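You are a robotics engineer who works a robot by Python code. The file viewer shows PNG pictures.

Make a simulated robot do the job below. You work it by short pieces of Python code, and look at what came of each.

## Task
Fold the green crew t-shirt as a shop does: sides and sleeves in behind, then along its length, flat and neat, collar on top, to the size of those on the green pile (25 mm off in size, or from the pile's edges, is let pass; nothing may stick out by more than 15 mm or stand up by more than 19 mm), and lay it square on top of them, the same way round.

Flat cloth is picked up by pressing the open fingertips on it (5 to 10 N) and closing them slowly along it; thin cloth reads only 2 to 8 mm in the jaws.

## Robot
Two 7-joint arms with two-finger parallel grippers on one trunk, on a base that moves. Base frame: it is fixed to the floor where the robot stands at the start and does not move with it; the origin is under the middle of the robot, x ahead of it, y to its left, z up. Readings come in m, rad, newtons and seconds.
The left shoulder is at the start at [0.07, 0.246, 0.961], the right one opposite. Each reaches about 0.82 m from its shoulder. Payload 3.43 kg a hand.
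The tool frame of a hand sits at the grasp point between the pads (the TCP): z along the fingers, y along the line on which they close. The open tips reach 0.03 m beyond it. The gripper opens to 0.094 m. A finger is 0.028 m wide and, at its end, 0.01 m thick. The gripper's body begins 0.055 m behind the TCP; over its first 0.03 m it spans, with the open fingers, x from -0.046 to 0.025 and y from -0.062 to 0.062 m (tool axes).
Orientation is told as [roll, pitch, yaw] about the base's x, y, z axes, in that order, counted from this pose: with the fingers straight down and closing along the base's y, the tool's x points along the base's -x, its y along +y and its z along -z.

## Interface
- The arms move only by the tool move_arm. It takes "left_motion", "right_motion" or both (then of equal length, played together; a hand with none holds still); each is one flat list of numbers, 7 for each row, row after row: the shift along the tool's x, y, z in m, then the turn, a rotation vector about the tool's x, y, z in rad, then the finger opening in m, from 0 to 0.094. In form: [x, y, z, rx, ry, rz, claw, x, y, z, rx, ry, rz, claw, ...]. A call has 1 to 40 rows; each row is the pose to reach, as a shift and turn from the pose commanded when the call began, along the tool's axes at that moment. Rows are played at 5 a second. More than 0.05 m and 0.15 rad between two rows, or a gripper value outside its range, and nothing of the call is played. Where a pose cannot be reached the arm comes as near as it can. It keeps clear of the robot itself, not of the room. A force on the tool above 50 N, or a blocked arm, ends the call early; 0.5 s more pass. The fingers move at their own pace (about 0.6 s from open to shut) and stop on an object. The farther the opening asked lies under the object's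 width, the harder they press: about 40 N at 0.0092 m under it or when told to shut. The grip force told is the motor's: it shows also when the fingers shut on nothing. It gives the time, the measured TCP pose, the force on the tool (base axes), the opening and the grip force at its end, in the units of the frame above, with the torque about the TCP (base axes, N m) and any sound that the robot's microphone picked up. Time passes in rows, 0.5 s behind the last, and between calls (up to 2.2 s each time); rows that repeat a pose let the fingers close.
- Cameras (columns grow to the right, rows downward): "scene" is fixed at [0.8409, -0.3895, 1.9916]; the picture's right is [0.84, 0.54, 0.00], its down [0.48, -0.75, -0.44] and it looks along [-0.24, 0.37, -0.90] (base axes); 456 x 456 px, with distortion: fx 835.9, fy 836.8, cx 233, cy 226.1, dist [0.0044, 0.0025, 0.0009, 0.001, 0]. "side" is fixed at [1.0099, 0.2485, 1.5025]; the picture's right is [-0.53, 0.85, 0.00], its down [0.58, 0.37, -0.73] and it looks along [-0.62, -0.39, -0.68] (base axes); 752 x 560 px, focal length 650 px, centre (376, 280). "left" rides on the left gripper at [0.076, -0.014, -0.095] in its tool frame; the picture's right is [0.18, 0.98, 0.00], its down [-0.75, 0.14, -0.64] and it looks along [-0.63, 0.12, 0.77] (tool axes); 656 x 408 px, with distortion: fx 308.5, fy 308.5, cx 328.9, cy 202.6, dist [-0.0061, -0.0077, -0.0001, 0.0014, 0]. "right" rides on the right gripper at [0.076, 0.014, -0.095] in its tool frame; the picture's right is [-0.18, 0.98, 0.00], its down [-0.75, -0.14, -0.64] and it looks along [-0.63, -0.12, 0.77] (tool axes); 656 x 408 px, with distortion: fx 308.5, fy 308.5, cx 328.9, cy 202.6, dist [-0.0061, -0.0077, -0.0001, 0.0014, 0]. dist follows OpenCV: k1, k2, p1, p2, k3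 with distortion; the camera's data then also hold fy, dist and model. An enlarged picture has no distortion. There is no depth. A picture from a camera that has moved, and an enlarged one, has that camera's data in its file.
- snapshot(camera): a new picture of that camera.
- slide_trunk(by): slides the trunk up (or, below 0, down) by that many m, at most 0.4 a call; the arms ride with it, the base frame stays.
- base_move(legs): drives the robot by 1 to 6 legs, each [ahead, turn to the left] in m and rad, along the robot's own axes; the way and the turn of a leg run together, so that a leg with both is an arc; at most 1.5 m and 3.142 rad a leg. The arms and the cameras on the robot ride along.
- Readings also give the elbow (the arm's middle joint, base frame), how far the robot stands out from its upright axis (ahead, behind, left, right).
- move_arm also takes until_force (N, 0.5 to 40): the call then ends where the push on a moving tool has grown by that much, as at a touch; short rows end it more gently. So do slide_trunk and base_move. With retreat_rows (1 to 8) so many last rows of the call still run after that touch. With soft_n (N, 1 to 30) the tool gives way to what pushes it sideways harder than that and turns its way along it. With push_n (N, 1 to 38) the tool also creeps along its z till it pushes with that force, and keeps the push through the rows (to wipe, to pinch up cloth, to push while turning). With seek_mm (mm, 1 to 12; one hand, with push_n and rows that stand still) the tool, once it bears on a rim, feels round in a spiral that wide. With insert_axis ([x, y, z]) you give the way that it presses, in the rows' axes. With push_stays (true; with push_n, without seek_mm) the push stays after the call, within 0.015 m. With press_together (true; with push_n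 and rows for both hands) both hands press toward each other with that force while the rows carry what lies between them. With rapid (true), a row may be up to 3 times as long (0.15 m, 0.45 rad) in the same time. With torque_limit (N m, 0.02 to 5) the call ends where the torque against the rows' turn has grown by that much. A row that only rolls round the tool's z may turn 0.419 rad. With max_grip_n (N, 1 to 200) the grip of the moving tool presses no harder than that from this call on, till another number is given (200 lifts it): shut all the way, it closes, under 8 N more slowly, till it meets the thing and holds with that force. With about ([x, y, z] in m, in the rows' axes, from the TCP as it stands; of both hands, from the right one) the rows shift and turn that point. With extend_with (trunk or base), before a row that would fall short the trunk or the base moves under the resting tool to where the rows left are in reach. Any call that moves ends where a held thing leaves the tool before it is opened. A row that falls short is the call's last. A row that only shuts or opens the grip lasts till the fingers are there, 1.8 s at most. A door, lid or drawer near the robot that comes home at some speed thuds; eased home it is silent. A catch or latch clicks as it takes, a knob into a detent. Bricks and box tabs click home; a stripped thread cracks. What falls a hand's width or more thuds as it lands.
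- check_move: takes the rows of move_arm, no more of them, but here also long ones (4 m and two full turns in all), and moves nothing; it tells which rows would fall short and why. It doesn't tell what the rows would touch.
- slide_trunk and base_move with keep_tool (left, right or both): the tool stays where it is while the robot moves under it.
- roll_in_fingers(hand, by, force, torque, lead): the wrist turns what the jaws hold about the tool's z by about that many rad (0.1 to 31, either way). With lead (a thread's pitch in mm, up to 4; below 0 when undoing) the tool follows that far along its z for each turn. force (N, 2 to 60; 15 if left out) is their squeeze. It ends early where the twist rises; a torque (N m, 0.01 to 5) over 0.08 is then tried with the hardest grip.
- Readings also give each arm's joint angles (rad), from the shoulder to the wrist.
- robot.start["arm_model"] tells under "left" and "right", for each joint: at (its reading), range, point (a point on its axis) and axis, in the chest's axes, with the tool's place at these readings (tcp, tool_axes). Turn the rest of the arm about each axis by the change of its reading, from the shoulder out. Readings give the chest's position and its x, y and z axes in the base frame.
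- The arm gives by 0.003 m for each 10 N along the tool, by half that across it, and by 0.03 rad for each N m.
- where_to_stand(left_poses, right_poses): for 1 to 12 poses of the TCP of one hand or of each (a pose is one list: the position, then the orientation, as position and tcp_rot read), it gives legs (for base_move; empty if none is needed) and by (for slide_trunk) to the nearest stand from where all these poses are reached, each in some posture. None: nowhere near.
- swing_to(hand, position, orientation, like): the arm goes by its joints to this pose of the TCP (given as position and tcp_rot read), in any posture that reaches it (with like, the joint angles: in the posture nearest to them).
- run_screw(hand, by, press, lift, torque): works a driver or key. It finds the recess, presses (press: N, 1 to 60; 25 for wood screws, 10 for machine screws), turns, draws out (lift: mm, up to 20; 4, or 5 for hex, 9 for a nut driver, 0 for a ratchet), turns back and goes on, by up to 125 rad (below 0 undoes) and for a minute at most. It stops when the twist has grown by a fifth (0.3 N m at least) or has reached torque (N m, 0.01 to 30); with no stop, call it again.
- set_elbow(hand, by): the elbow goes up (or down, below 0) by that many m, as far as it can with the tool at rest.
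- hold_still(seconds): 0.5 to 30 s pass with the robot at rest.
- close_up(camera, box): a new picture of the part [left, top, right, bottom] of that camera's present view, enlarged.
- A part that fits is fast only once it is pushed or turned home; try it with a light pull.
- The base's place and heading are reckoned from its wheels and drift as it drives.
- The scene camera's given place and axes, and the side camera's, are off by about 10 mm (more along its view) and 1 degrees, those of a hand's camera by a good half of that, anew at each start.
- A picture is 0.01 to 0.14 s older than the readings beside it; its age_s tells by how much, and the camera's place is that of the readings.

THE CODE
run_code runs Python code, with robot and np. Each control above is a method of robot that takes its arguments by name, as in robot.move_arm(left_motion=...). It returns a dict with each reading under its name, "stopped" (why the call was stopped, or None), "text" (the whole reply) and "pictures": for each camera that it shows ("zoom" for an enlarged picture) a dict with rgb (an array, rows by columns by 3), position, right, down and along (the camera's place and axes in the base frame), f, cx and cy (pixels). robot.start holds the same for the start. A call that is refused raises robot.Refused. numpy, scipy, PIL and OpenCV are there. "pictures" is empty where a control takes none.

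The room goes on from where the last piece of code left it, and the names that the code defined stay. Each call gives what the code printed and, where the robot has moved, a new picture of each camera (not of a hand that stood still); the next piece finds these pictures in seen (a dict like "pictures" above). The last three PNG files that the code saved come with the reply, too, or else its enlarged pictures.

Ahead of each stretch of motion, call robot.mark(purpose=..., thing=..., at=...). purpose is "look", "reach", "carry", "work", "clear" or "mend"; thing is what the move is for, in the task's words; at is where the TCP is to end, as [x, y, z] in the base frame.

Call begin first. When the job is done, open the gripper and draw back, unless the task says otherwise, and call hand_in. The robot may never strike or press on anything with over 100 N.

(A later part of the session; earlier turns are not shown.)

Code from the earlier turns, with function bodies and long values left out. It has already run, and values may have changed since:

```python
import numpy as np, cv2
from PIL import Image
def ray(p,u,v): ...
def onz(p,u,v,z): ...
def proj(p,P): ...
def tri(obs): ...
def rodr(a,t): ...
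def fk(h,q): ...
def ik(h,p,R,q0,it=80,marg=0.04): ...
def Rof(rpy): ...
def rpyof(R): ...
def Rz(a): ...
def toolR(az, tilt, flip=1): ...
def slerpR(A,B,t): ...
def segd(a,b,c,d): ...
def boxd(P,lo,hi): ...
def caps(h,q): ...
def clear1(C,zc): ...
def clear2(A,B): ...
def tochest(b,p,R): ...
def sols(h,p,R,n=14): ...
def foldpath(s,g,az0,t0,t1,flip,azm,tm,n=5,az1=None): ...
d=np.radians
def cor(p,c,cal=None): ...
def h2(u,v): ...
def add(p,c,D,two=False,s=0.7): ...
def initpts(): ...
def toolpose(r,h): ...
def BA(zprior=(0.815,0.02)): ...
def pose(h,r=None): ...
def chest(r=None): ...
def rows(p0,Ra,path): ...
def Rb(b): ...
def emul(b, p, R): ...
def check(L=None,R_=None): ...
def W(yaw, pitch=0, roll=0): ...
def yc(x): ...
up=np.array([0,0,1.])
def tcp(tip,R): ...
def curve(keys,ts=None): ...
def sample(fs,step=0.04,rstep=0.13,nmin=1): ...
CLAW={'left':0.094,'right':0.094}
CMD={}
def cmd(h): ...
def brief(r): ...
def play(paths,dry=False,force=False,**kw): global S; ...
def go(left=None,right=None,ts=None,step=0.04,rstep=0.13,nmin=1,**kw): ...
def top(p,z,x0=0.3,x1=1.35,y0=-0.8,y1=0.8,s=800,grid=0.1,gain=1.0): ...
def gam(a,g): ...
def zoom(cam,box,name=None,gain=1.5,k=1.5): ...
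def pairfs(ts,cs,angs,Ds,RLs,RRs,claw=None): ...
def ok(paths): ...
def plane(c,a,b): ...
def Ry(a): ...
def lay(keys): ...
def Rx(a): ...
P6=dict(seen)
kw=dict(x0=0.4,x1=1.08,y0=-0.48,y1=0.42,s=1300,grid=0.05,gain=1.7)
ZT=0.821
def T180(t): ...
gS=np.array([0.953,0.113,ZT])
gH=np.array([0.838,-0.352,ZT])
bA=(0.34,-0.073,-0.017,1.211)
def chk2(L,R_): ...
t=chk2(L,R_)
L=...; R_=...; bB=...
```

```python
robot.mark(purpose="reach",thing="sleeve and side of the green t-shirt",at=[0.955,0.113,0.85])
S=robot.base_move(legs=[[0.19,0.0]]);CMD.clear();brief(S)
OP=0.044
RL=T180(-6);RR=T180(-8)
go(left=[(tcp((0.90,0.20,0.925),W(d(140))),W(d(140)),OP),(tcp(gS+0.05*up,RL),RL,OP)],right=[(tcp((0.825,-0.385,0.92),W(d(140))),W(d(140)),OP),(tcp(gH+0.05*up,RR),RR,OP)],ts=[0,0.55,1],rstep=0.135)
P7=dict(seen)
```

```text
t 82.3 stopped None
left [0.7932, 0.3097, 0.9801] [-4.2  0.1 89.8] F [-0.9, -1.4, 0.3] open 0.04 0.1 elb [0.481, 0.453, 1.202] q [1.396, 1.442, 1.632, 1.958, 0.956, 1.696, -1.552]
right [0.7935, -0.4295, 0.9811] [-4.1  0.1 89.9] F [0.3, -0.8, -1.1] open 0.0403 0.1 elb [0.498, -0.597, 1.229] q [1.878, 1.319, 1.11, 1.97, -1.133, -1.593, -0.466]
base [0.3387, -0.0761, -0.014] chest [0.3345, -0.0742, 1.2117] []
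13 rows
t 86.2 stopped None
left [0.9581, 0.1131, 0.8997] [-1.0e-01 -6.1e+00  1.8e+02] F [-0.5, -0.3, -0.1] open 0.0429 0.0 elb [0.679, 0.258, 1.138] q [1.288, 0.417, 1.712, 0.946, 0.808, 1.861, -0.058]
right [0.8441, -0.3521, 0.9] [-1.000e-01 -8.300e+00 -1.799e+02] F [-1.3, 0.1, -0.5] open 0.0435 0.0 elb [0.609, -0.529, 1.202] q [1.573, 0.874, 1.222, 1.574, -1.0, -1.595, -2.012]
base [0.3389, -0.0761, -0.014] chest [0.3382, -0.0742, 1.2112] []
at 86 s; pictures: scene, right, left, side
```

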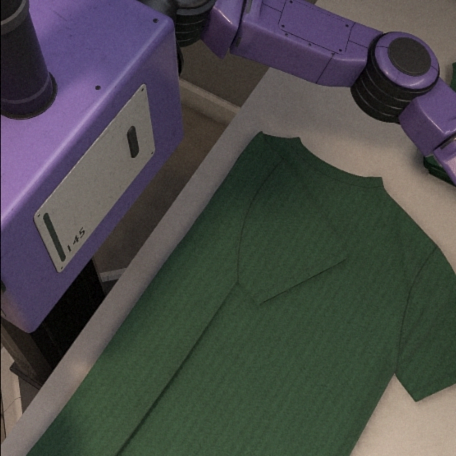

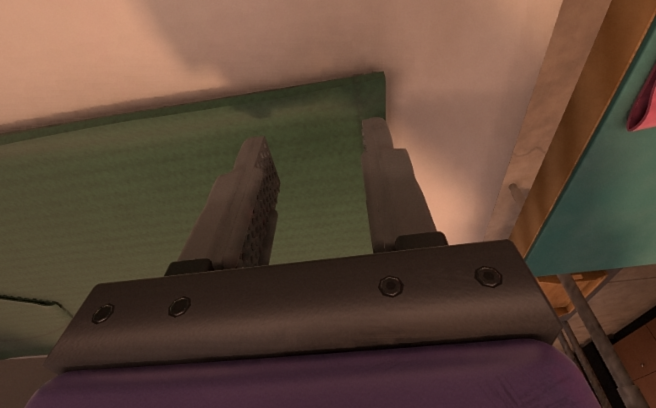

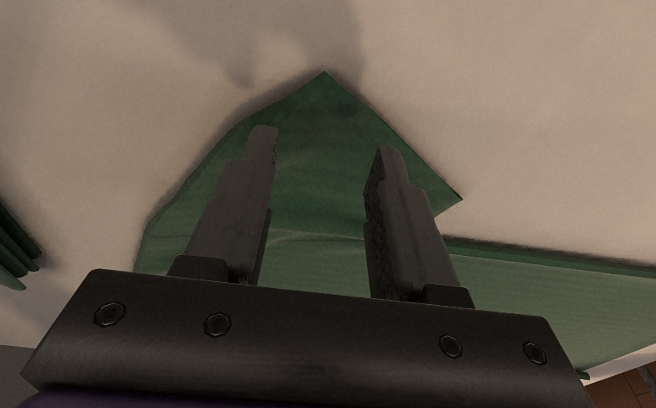

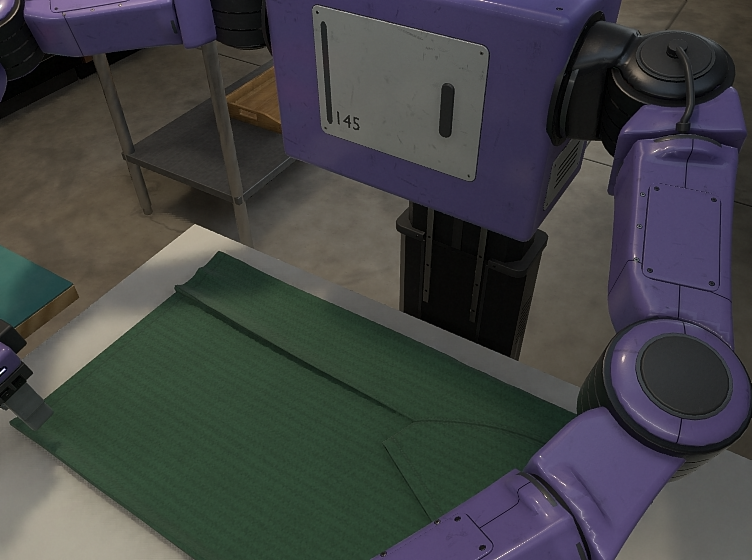

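```python
P7=dict(seen)
top(cor(P7['left'],'left'),0.827,x0=0.8,x1=1.04,y0=-0.05,y1=0.3,s=2800,grid=0.02,gain=1.8).save('a.png')
top(cor(P7['right'],'right'),0.827,x0=0.74,x1=0.9,y0=-0.45,y1=-0.15,s=3200,grid=0.02,gain=1.8).save('b.png')
print(tri([(cor(P7['right'],'right'),384,71),(cor(P7['side'],'side'),10,423)]),tri([(cor(P7['right'],'right'),384,71),(cor(P6['right'],'right'),94,152)]))
print(tri([(cor(P7['left'],'left'),463,199),(cor(P7['scene'],'scene'),416,401)]))
```

```text
(array([ 0.85264174, -0.3931564 ,  0.82152089]), [0.0028, 0.0028]) (array([ 0.86057029, -0.3932575 ,  0.82993437]), [0.0021, 0.0021])
(array([0.90247628, 0.0036556 , 0.82064266]), [0.0037, 0.0037])
at 86 s; pictures: a.png, b.png
```

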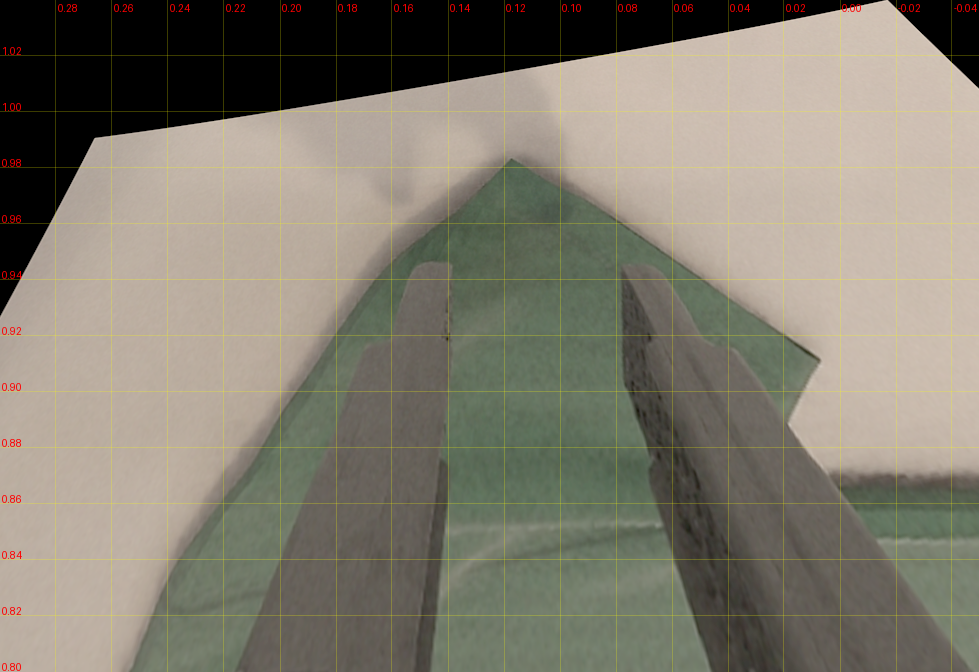

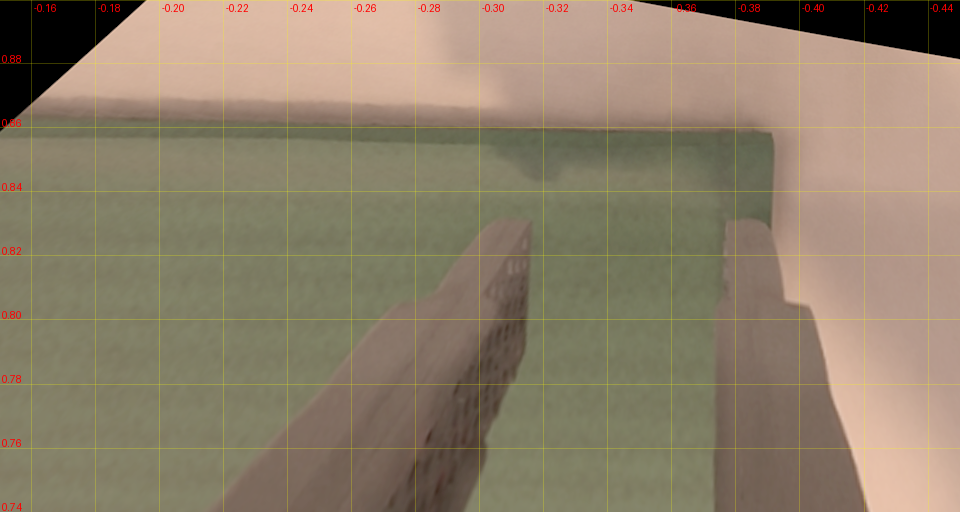

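```python
gS=np.array([0.941,0.113,ZT]);gH=np.array([0.836,-0.353,ZT]);RL=T180(-3);RR=T180(-4)
r=go(left=[(tcp(gS+0.025*up,RL),RL,OP),(tcp(gS+0.006*up,RL),RL,OP)],right=[(tcp(gH+0.025*up,RR),RR,OP),(tcp(gH+0.006*up,RR),RR,OP)],step=0.015)
play({h:[(*cmd(h),OP)]*6 for h in('left','right')},push_n=7);print(S['left_moment'],S['right_moment'])
def pinch(shift,op,n=14,force=7):
    global S
    kw={}
    for h,v in shift.items():
        R=pose(h)[1];m=[]
        for i in range(1,n+4):
            f=min(1,i/n);g=min(1,(i+1)/n)
            m+=list(R.T@(np.array(v)*g))+[0,0,0,op*(1-f)]
        m=np.array(m).reshape(-1,7)[:n+1];kw[h+'_motion']=[float(x) for x in m.ravel()]
    S=robot.move_arm(**kw,push_n=force);CMD.clear()
    for h in shift:CLAW[h]=0
    brief(S)
robot.mark(purpose="work",thing="sleeve and side of the green t-shirt",at=[0.941,0.103,0.853])
pinch({'left':(0,-0.011,0),'right':(0,0.018,0)},OP)
zoom('right',[200,50,440,200],'a.png',2); zoom('left',[200,50,440,200],'b.png',2)
```

```text
5 rows
t 87.7 stopped None
left [0.9446, 0.1133, 0.8564] [-1.000e-01 -3.200e+00  1.799e+02] F [-0.7, -1.5, 0.8] open 0.0429 0.1 elb [0.667, 0.271, 1.115] q [1.19, 0.466, 1.731, 1.042, 0.785, 1.726, 0.054]
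right [0.8395, -0.3528, 0.8569] [  -0.2   -4.2 -179.9] F [-1.0, -0.2, 1.2] open 0.0435 0.1 elb [0.605, -0.531, 1.187] q [1.504, 0.887, 1.192, 1.597, -1.169, -1.415, -2.044]
base [0.3389, -0.0761, -0.014] chest [0.3381, -0.0742, 1.2113] []
6 rows
t 89.1 stopped None
left [0.9439, 0.1132, 0.8535] [-1.000e-01 -2.900e+00  1.799e+02] F [1.3, -0.8, 6.3] open 0.0429 0.1 elb [0.667, 0.27, 1.113] q [1.185, 0.463, 1.731, 1.037, 0.785, 1.714, 0.056]
right [0.8393, -0.3526, 0.8531] [   0.    -3.9 -179.9] F [-1.3, -1.0, 7.5] open 0.0435 0.0 elb [0.607, -0.53, 1.185] q [1.497, 0.878, 1.187, 1.588, -1.182, -1.401, -2.044]
base [0.3389, -0.0761, -0.014] chest [0.3366, -0.074, 1.2113] []
[0.21, -0.04, 0.01] [-0.06, -0.22, 0.0]
t 97.1 stopped None
left [0.9434, 0.1024, 0.8535] [ -0.2  -2.9 180. ] F [-0.8, 1.7, 7.4] open 0.0041 32.1 elb [0.669, 0.264, 1.113] q [1.189, 0.438, 1.724, 1.028, 0.784, 1.714, 0.075]
right [0.8387, -0.3351, 0.8532] [ 1.000e-01 -3.700e+00  1.799e+02] F [0.3, -1.2, 7.1] open 0.0043 7.1 elb [0.614, -0.522, 1.187] q [1.508, 0.841, 1.173, 1.597, -1.183, -1.393, -2.0]
base [0.3389, -0.0761, -0.014] chest [0.3362, -0.074, 1.2113] []
at 97 s; pictures: scene, right, left, side, a.png, b.png
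```

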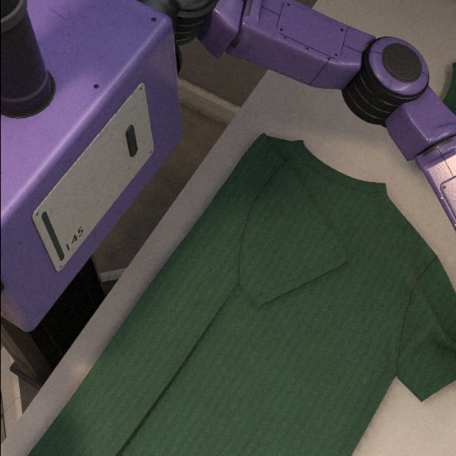

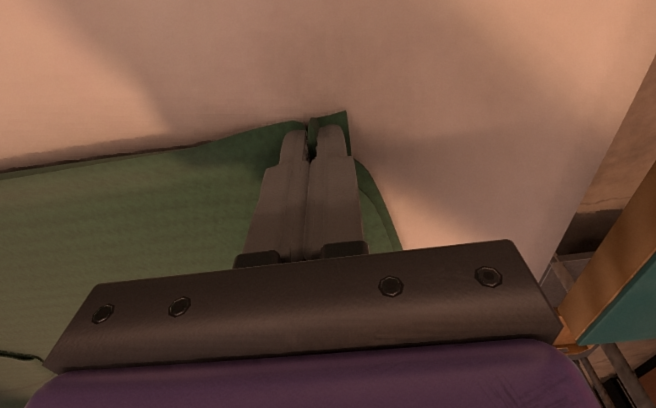

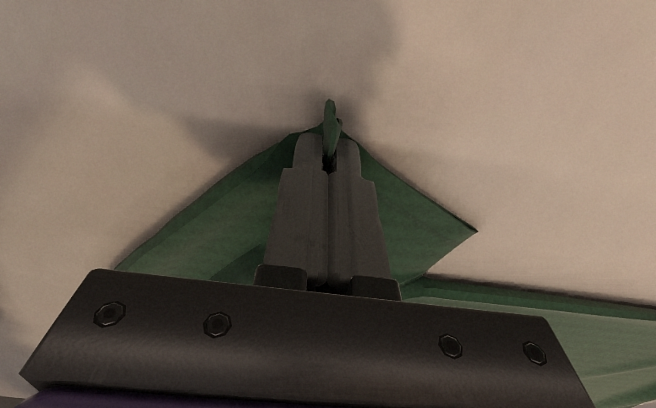

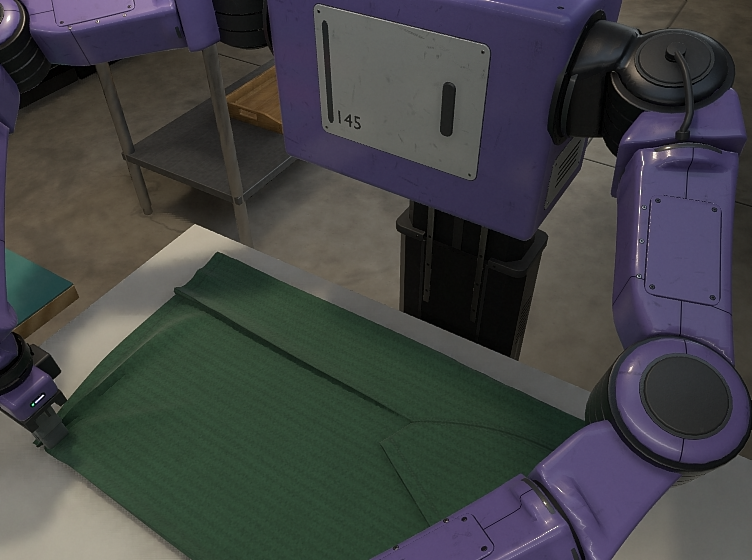

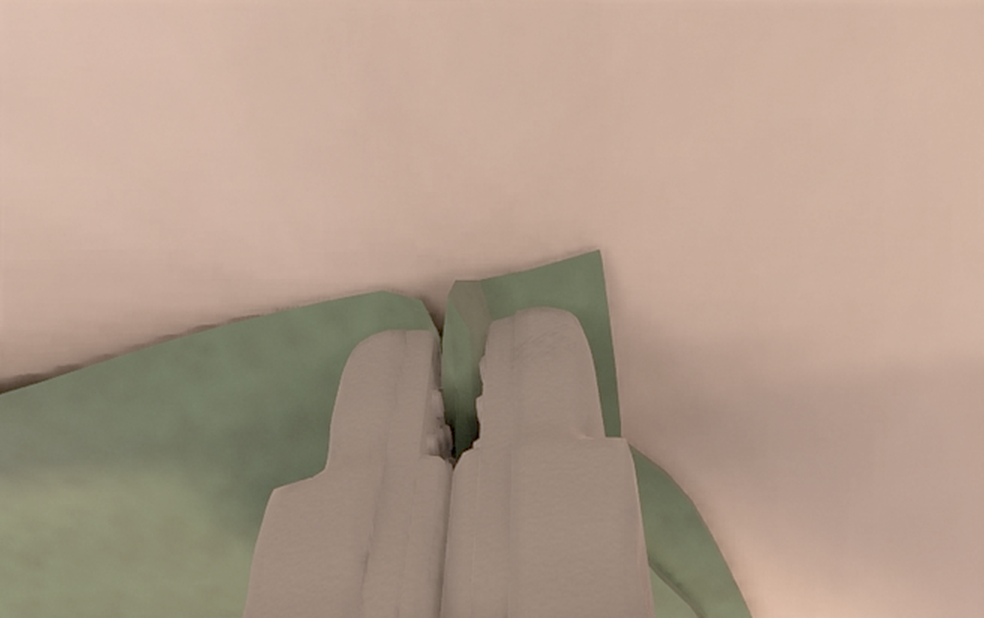

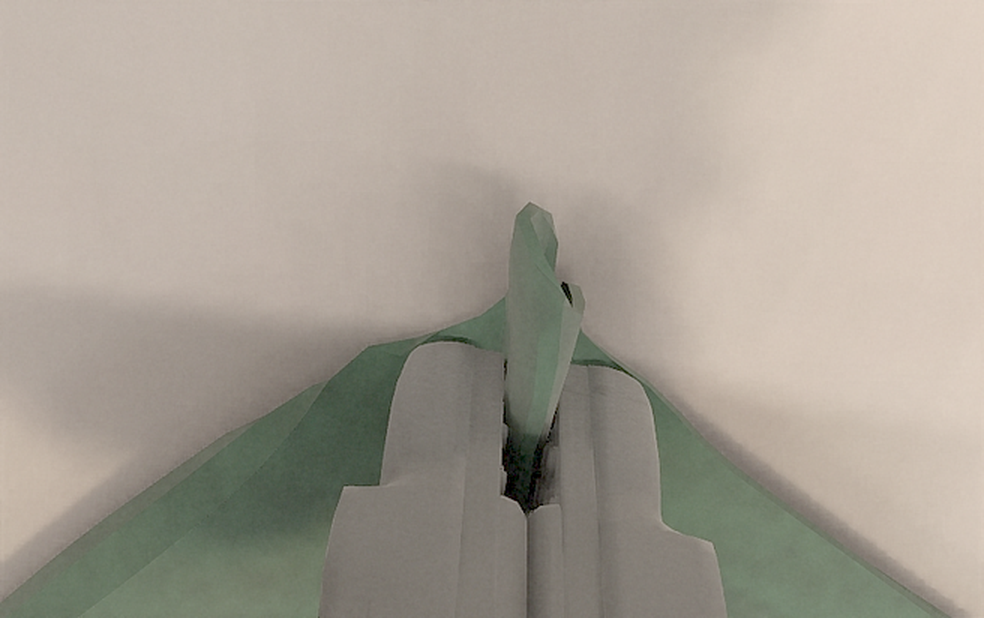

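```python
robot.mark(purpose="work",thing="sleeve and side of the green t-shirt",at=[0.77,0.12,0.98])
def kk(L): return [(tcp(p,R),R,0) for p,R in L]
Lk=kk([((0.934,0.105,0.85),T180(-1)),((0.905,0.110,0.895),T180(4)),((0.85,0.116,0.936),T180(11)),((0.785,0.120,0.955),T180(18))])
Rk=kk([((0.832,-0.335,0.838),T180(-2)),((0.818,-0.335,0.858),T180(4)),((0.796,-0.335,0.873),T180(11)),((0.770,-0.335,0.880),T180(18))])
r=go(left=Lk,right=Rk,ts=[0,0.13,0.38,0.7,1],step=0.022)
if r and not r['stopped']:
    S=robot.base_move(legs=[[-0.23,0.0]],keep_tool='both');CMD.clear();brief(S)
```

```text
12 rows
t 100.0 stopped None
left [0.7766, 0.1199, 0.9809] [  0.2  17.8 179.9] F [0.1, -0.8, -0.7] open 0.0041 32.0 elb [0.559, 0.416, 1.161] q [1.187, 1.115, 1.801, 2.288, 0.538, 1.766, 0.627]
right [0.7616, -0.3345, 0.9048] [ -0.2  17.3 179.9] F [1.1, -1.3, -1.1] open 0.0041 6.8 elb [0.52, -0.589, 1.205] q [1.628, 1.244, 1.089, 2.248, -1.768, -1.279, -1.635]
base [0.3389, -0.0761, -0.014] chest [0.3383, -0.0742, 1.2119] []
t 105.3 stopped None
left [0.7788, 0.1219, 0.9804] [  0.2  17.7 180. ] F [-1.0, -0.2, -1.4] open 0.0041 32.2 elb [0.438, 0.304, 1.16] q [1.325, 0.571, 1.805, 1.243, 0.674, 1.613, 0.194]
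right [0.7642, -0.3335, 0.9048] [-1.00e-01  1.76e+01 -1.80e+02] F [0.3, -0.5, -0.5] open 0.0041 6.3 elb [0.42, -0.475, 1.19] q [1.499, 0.66, 1.293, 1.225, -1.386, -1.162, -2.189]
base [0.1103, -0.0726, -0.017] chest [0.1106, -0.0702, 1.2161] []
at 105 s; pictures: scene, right, left, side
```

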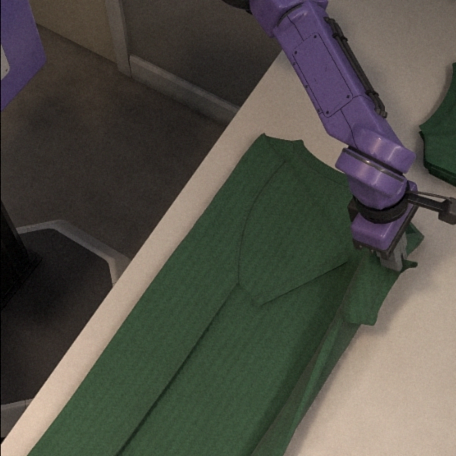

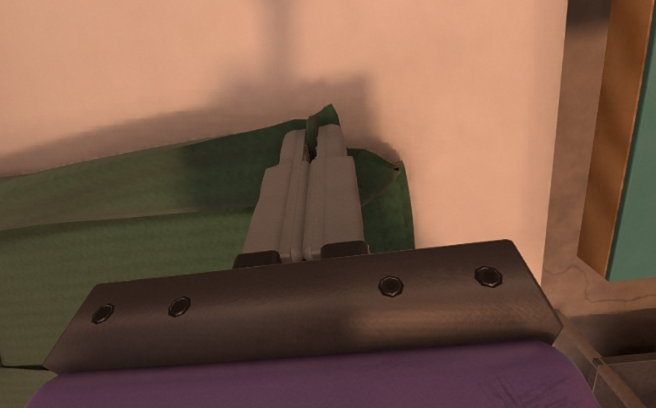

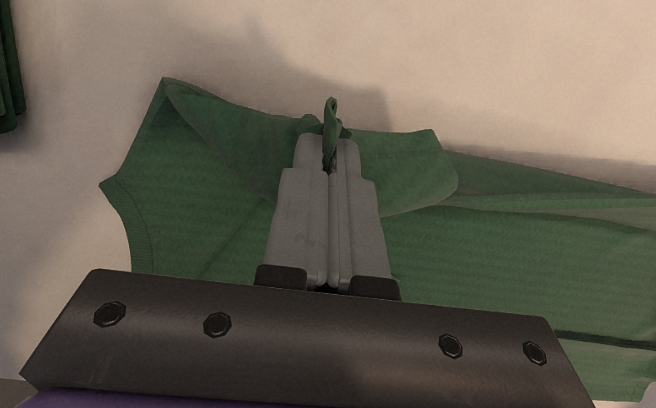

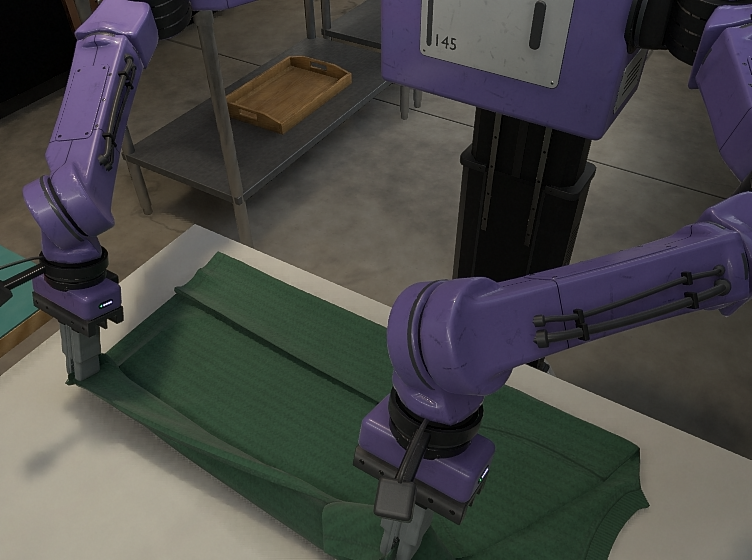

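```python
robot.mark(purpose="work",thing="sleeve and side of the green t-shirt",at=[0.57,0.126,0.87])
E=Rz(d(-8))@T180(57)
Lk=kk([((0.715,0.123,0.948),T180(30)),((0.655,0.125,0.918),T180(43)),((0.612,0.126,0.878),T180(54)),((0.596,0.126,0.853),T180(60))])
Rk=kk([((0.745,-0.335,0.877),Rz(d(-2))@T180(29)),((0.723,-0.336,0.868),Rz(d(-4))@T180(41)),((0.709,-0.337,0.856),Rz(d(-7))@T180(52)),((0.704,-0.337,0.847),E)])
r=go(left=Lk,right=Rk,ts=[0,0.3,0.6,0.85,1],step=0.02)
```

```text
14 rows
t 108.6 stopped None
left [0.5698, 0.126, 0.8679] [   0.4   60.  -179.9] F [0.9, -1.2, -2.2] open 0.0041 32.0 elb [0.295, 0.415, 1.095] q [0.735, 1.08, 1.557, 2.194, -0.74, 1.356, 1.356]
right [0.6789, -0.3329, 0.864] [ -0.2  57.3 172.2] F [1.8, -0.3, 0.3] open 0.0041 6.5 elb [0.35, -0.54, 1.1449] q [1.243, 0.956, 1.216, 1.852, -2.862, -1.141, -0.97]
base [0.1104, -0.0726, -0.017] chest [0.1102, -0.0701, 1.2155] []
at 109 s; pictures: scene, right, left, side
```

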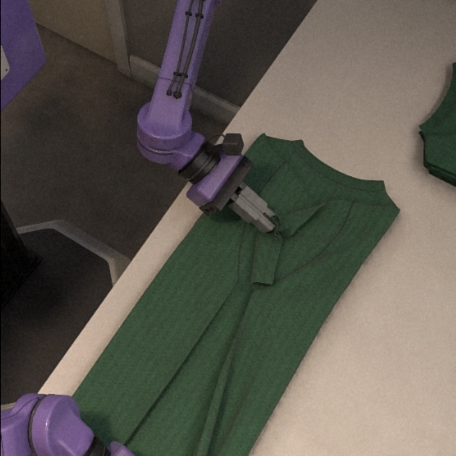

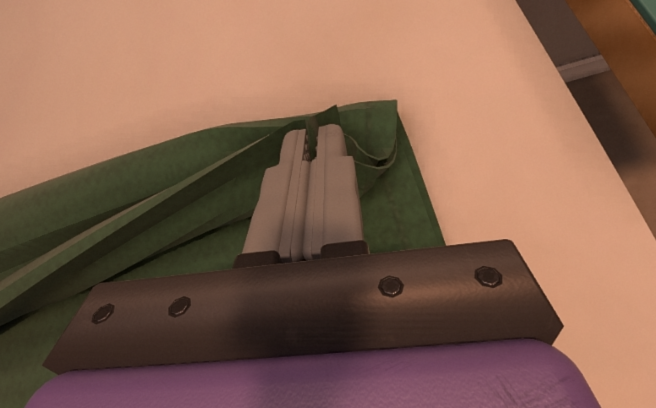

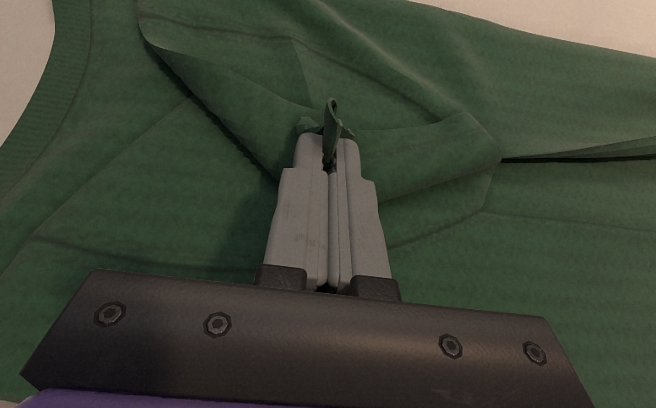

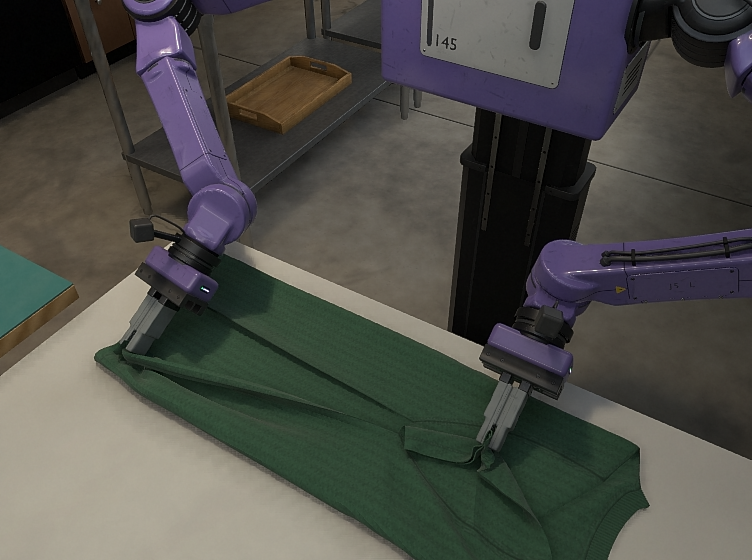

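```python
kw=dict(x0=0.42,x1=0.85,y0=-0.45,y1=0.36,s=1500,grid=0.05,gain=1.7)
def both(name='a.png',z=0.827,**k2):
    k=dict(kw);k.update(k2)
    A=top(cor(robot.snapshot(camera='scene')['pictures']['scene'],'scene'),z,**k);B=top(cor(robot.snapshot(camera='side')['pictures']['side'],'side'),z,**k)
    I=Image.new('RGB',(A.width,A.height*2));I.paste(A,(0,0));I.paste(B,(0,A.height));I.save(name)
both()
zoom('side',[70,290,330,480],'b.png',1.8);zoom('side',[370,380,620,560],'c.png',1.8);
```

```text
at 112 s; pictures: a.png, b.png, c.png
```

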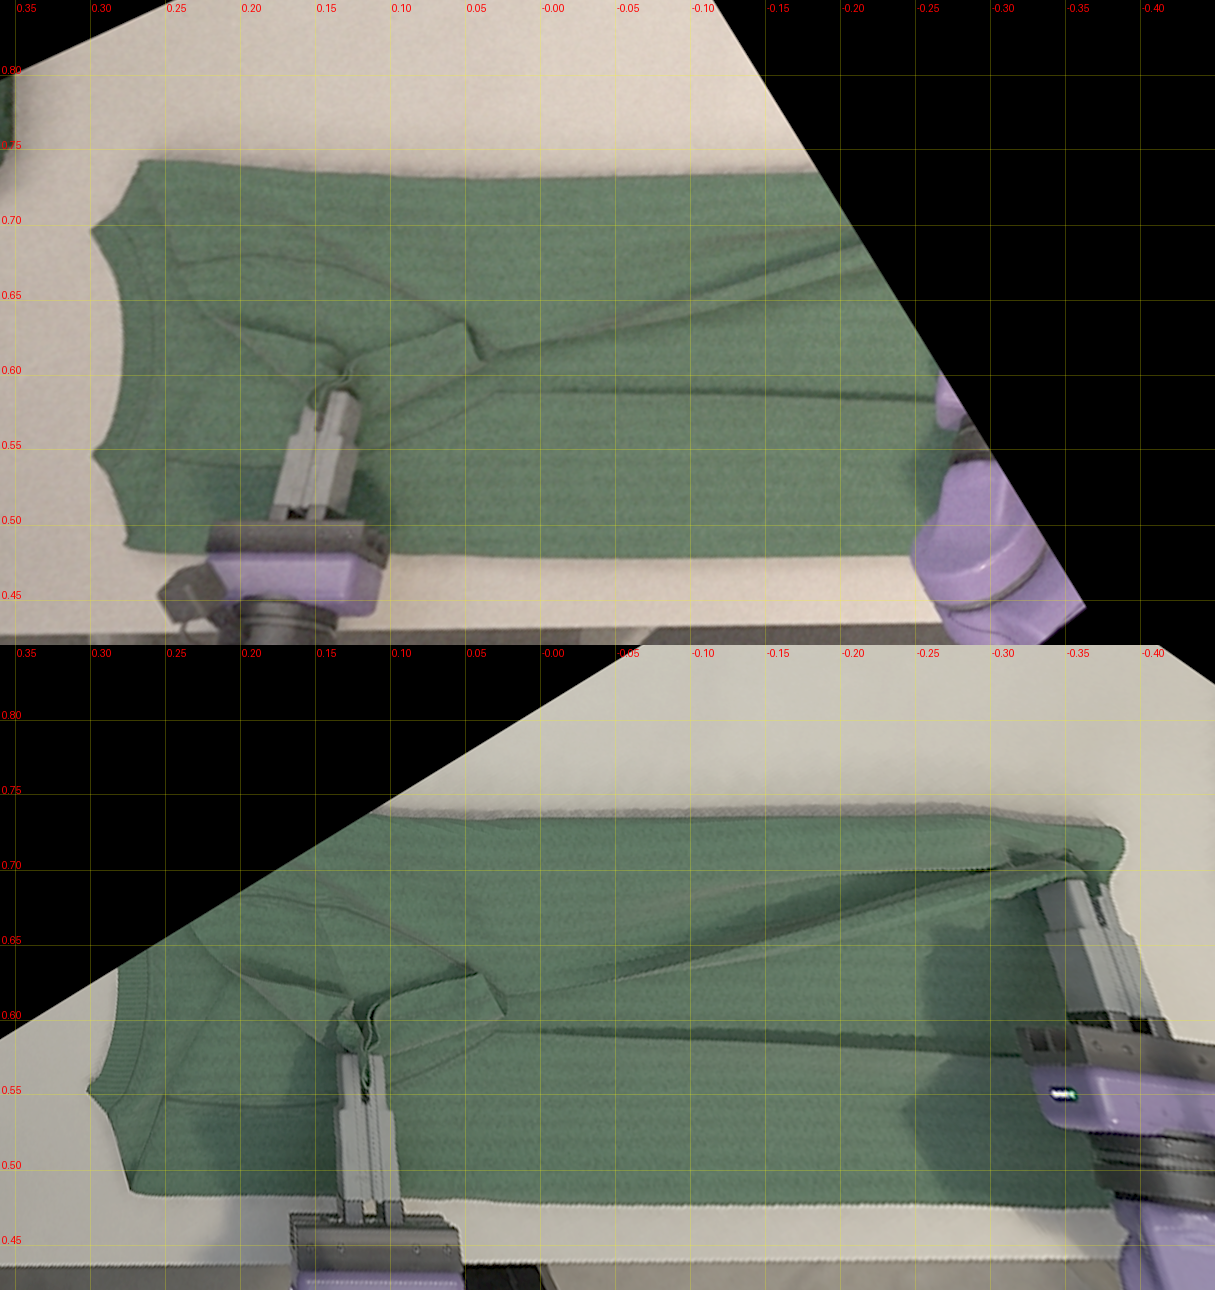

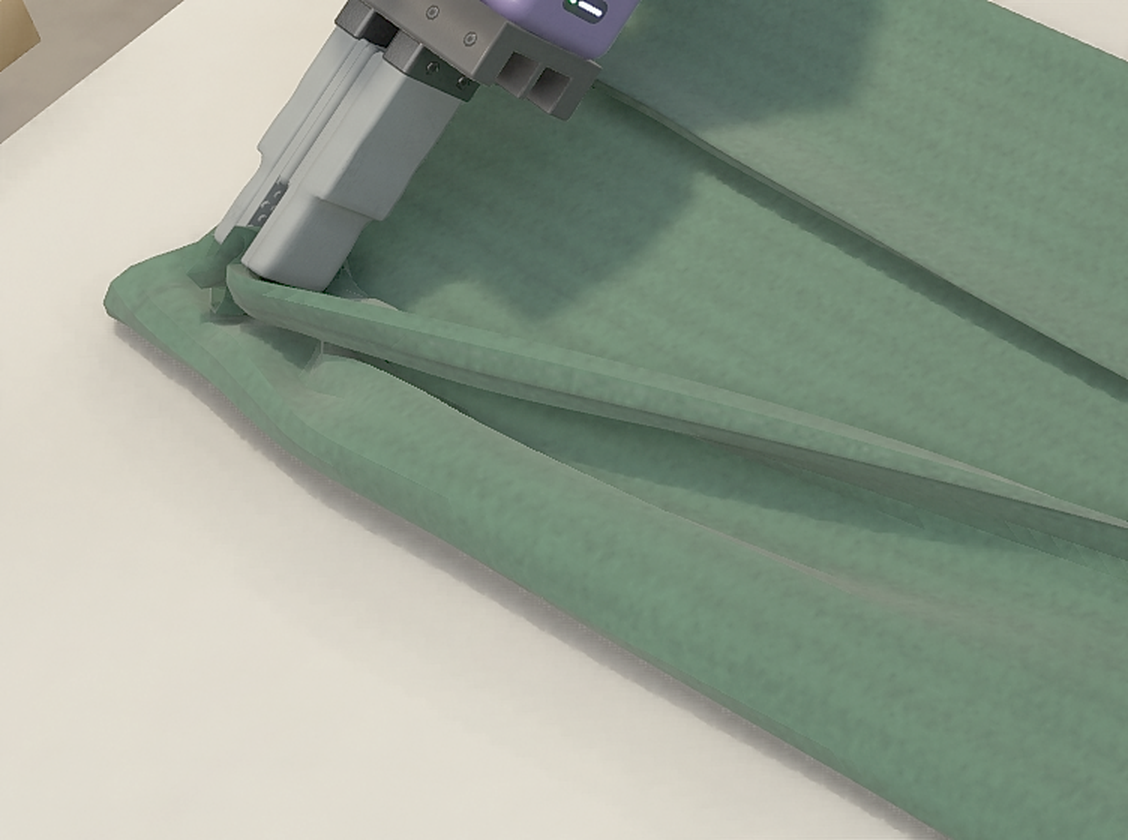

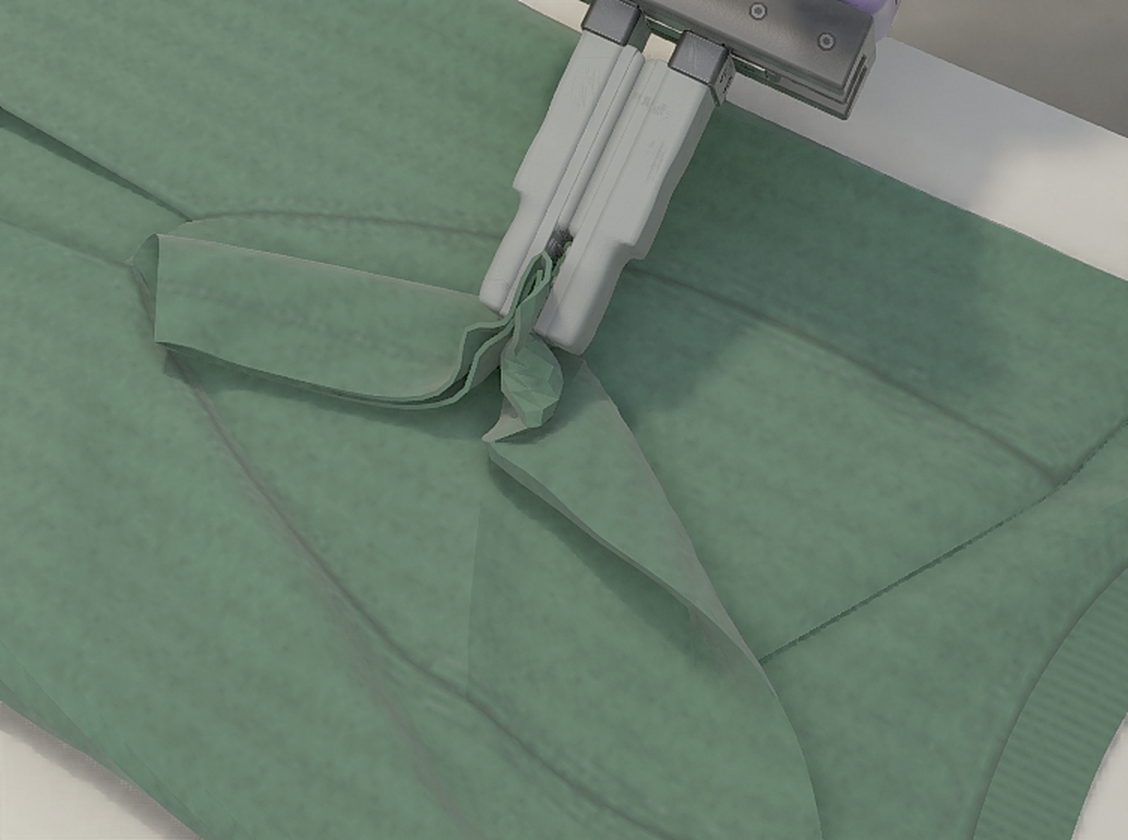

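```python
robot.mark(purpose="mend",thing="sleeve and side of the green t-shirt",at=[0.615,0.126,0.888])
Lk=kk([((0.615,0.126,0.915),T180(52)),((0.675,0.126,0.98),T180(42)),((0.755,0.125,1.005),T180(33)),((0.80,0.124,0.975),T180(30)),((0.765,0.124,0.962),T180(42)),((0.695,0.125,0.935),T180(63)),((0.648,0.126,0.888),T180(82))])
Y=lambda a,t:Rz(d(a))@T180(t)
Rk=kk([((0.710,-0.336,0.878),Y(-7,48)),((0.728,-0.336,0.903),Y(-6,38)),((0.760,-0.336,0.910),Y(-5,28)),((0.792,-0.336,0.888),Y(-5,24)),((0.778,-0.336,0.882),Y(-6,32)),((0.755,-0.337,0.878),Y(-8,45)),((0.738,-0.338,0.870),Y(-10,55))])
r=go(left=Lk,right=Rk,step=0.024)
if r: both()
```

```text
23 rows
t 117.2 stopped None
left [0.6186, 0.1263, 0.8925] [   1.1   82.  -178.9] F [1.0, -1.1, -2.8] open 0.0041 31.7 elb [0.295, 0.397, 1.064] q [0.602, 0.976, 1.674, 1.997, -1.218, 1.36, 1.546]
right [0.7137, -0.3334, 0.8876] [ -0.4  55.  169.8] F [1.7, -0.6, -1.2] open 0.0041 6.4 elb [0.368, -0.529, 1.159] q [1.335, 0.901, 1.222, 1.773, -2.681, -1.117, -1.063]
base [0.1104, -0.0726, -0.017] chest [0.1104, -0.0702, 1.2163] []
at 117 s; pictures: scene, right, left, side, a.png
```

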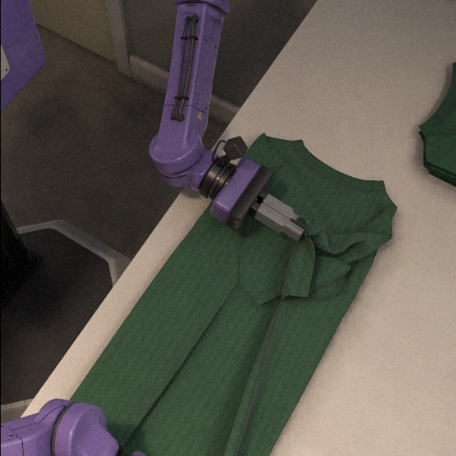

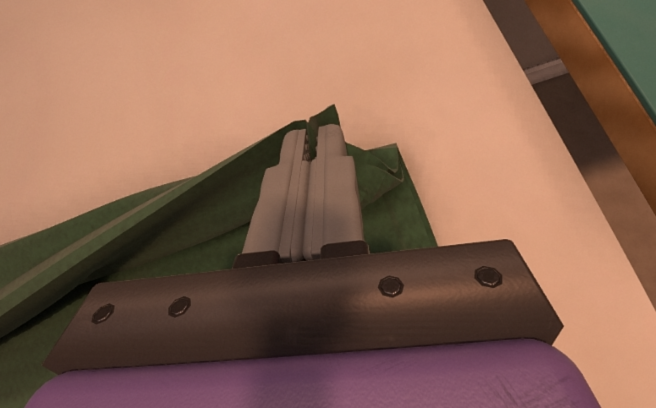

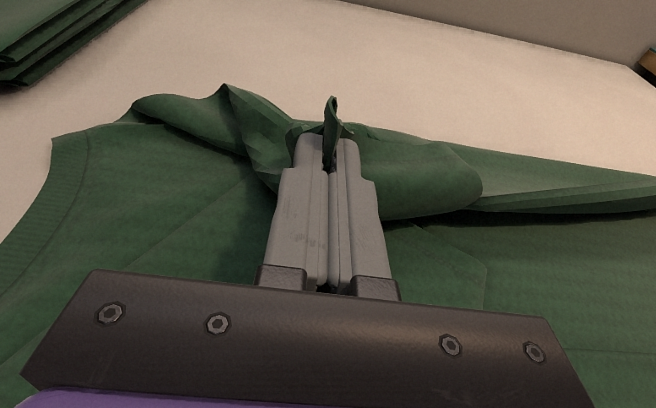

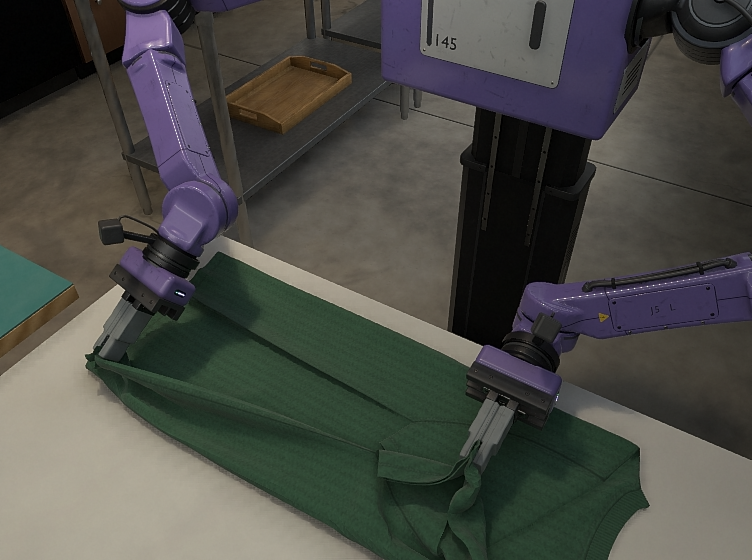

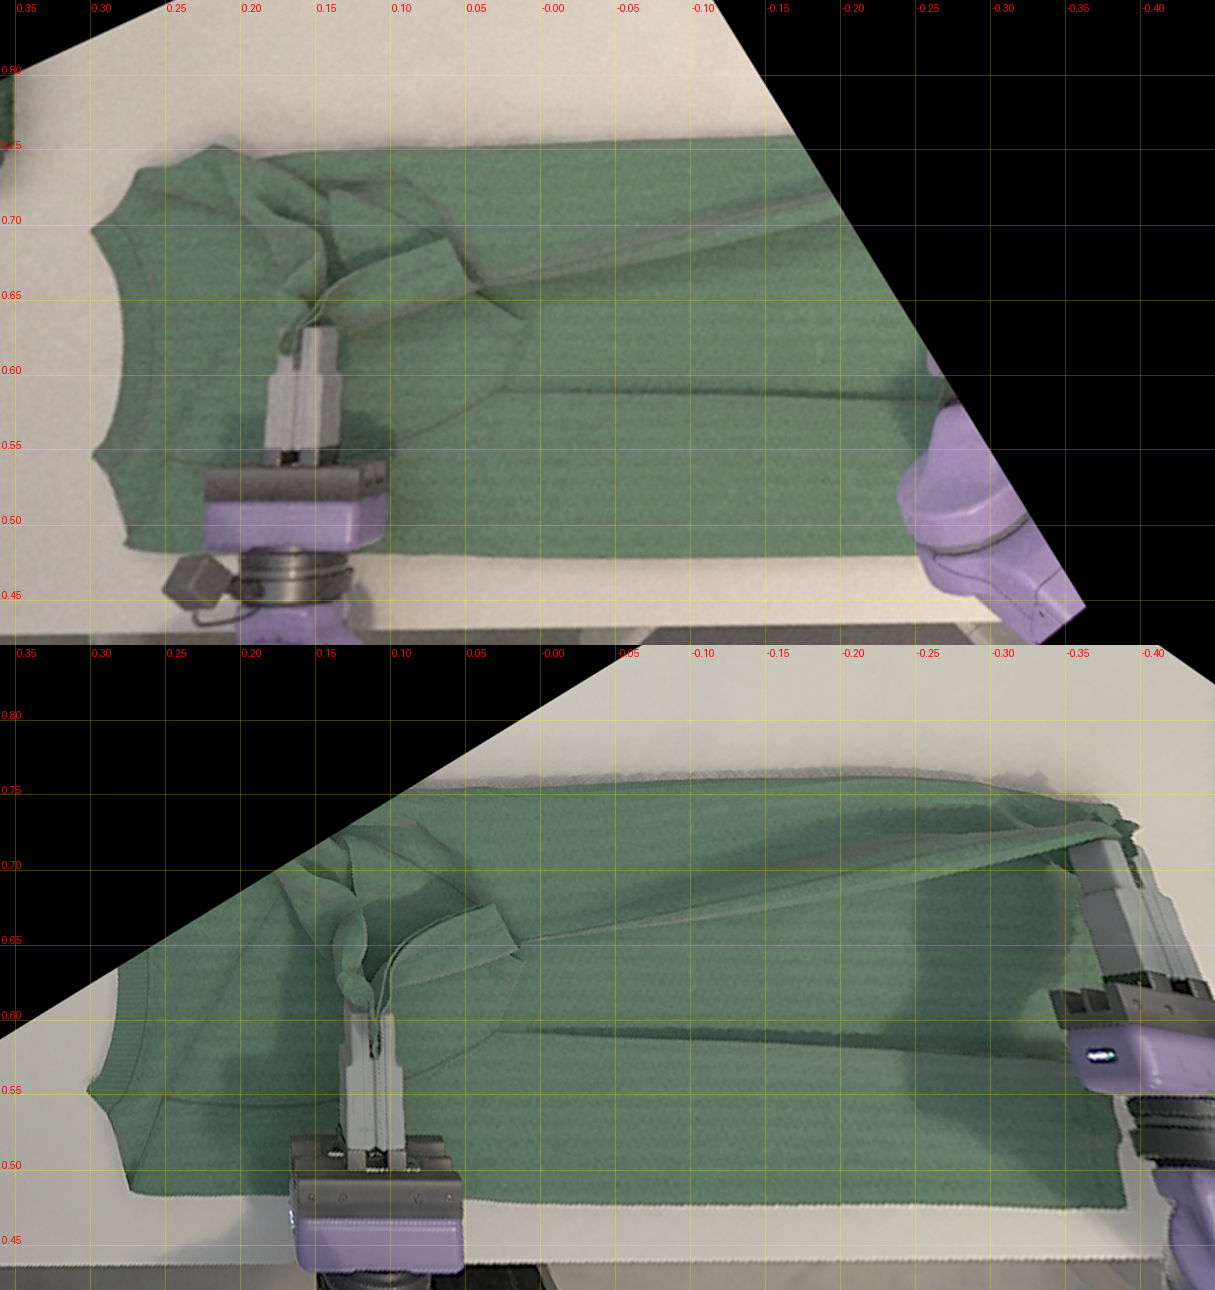

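```python
zoom('scene',[270,170,420,320],'a.png',1.9,2);zoom('left',[100,50,420,250],'b.png',1.9,1.8);zoom('right',[220,80,460,230],'c.png',1.9);
```

```text
at 117 s; pictures: a.png, b.png, c.png
```

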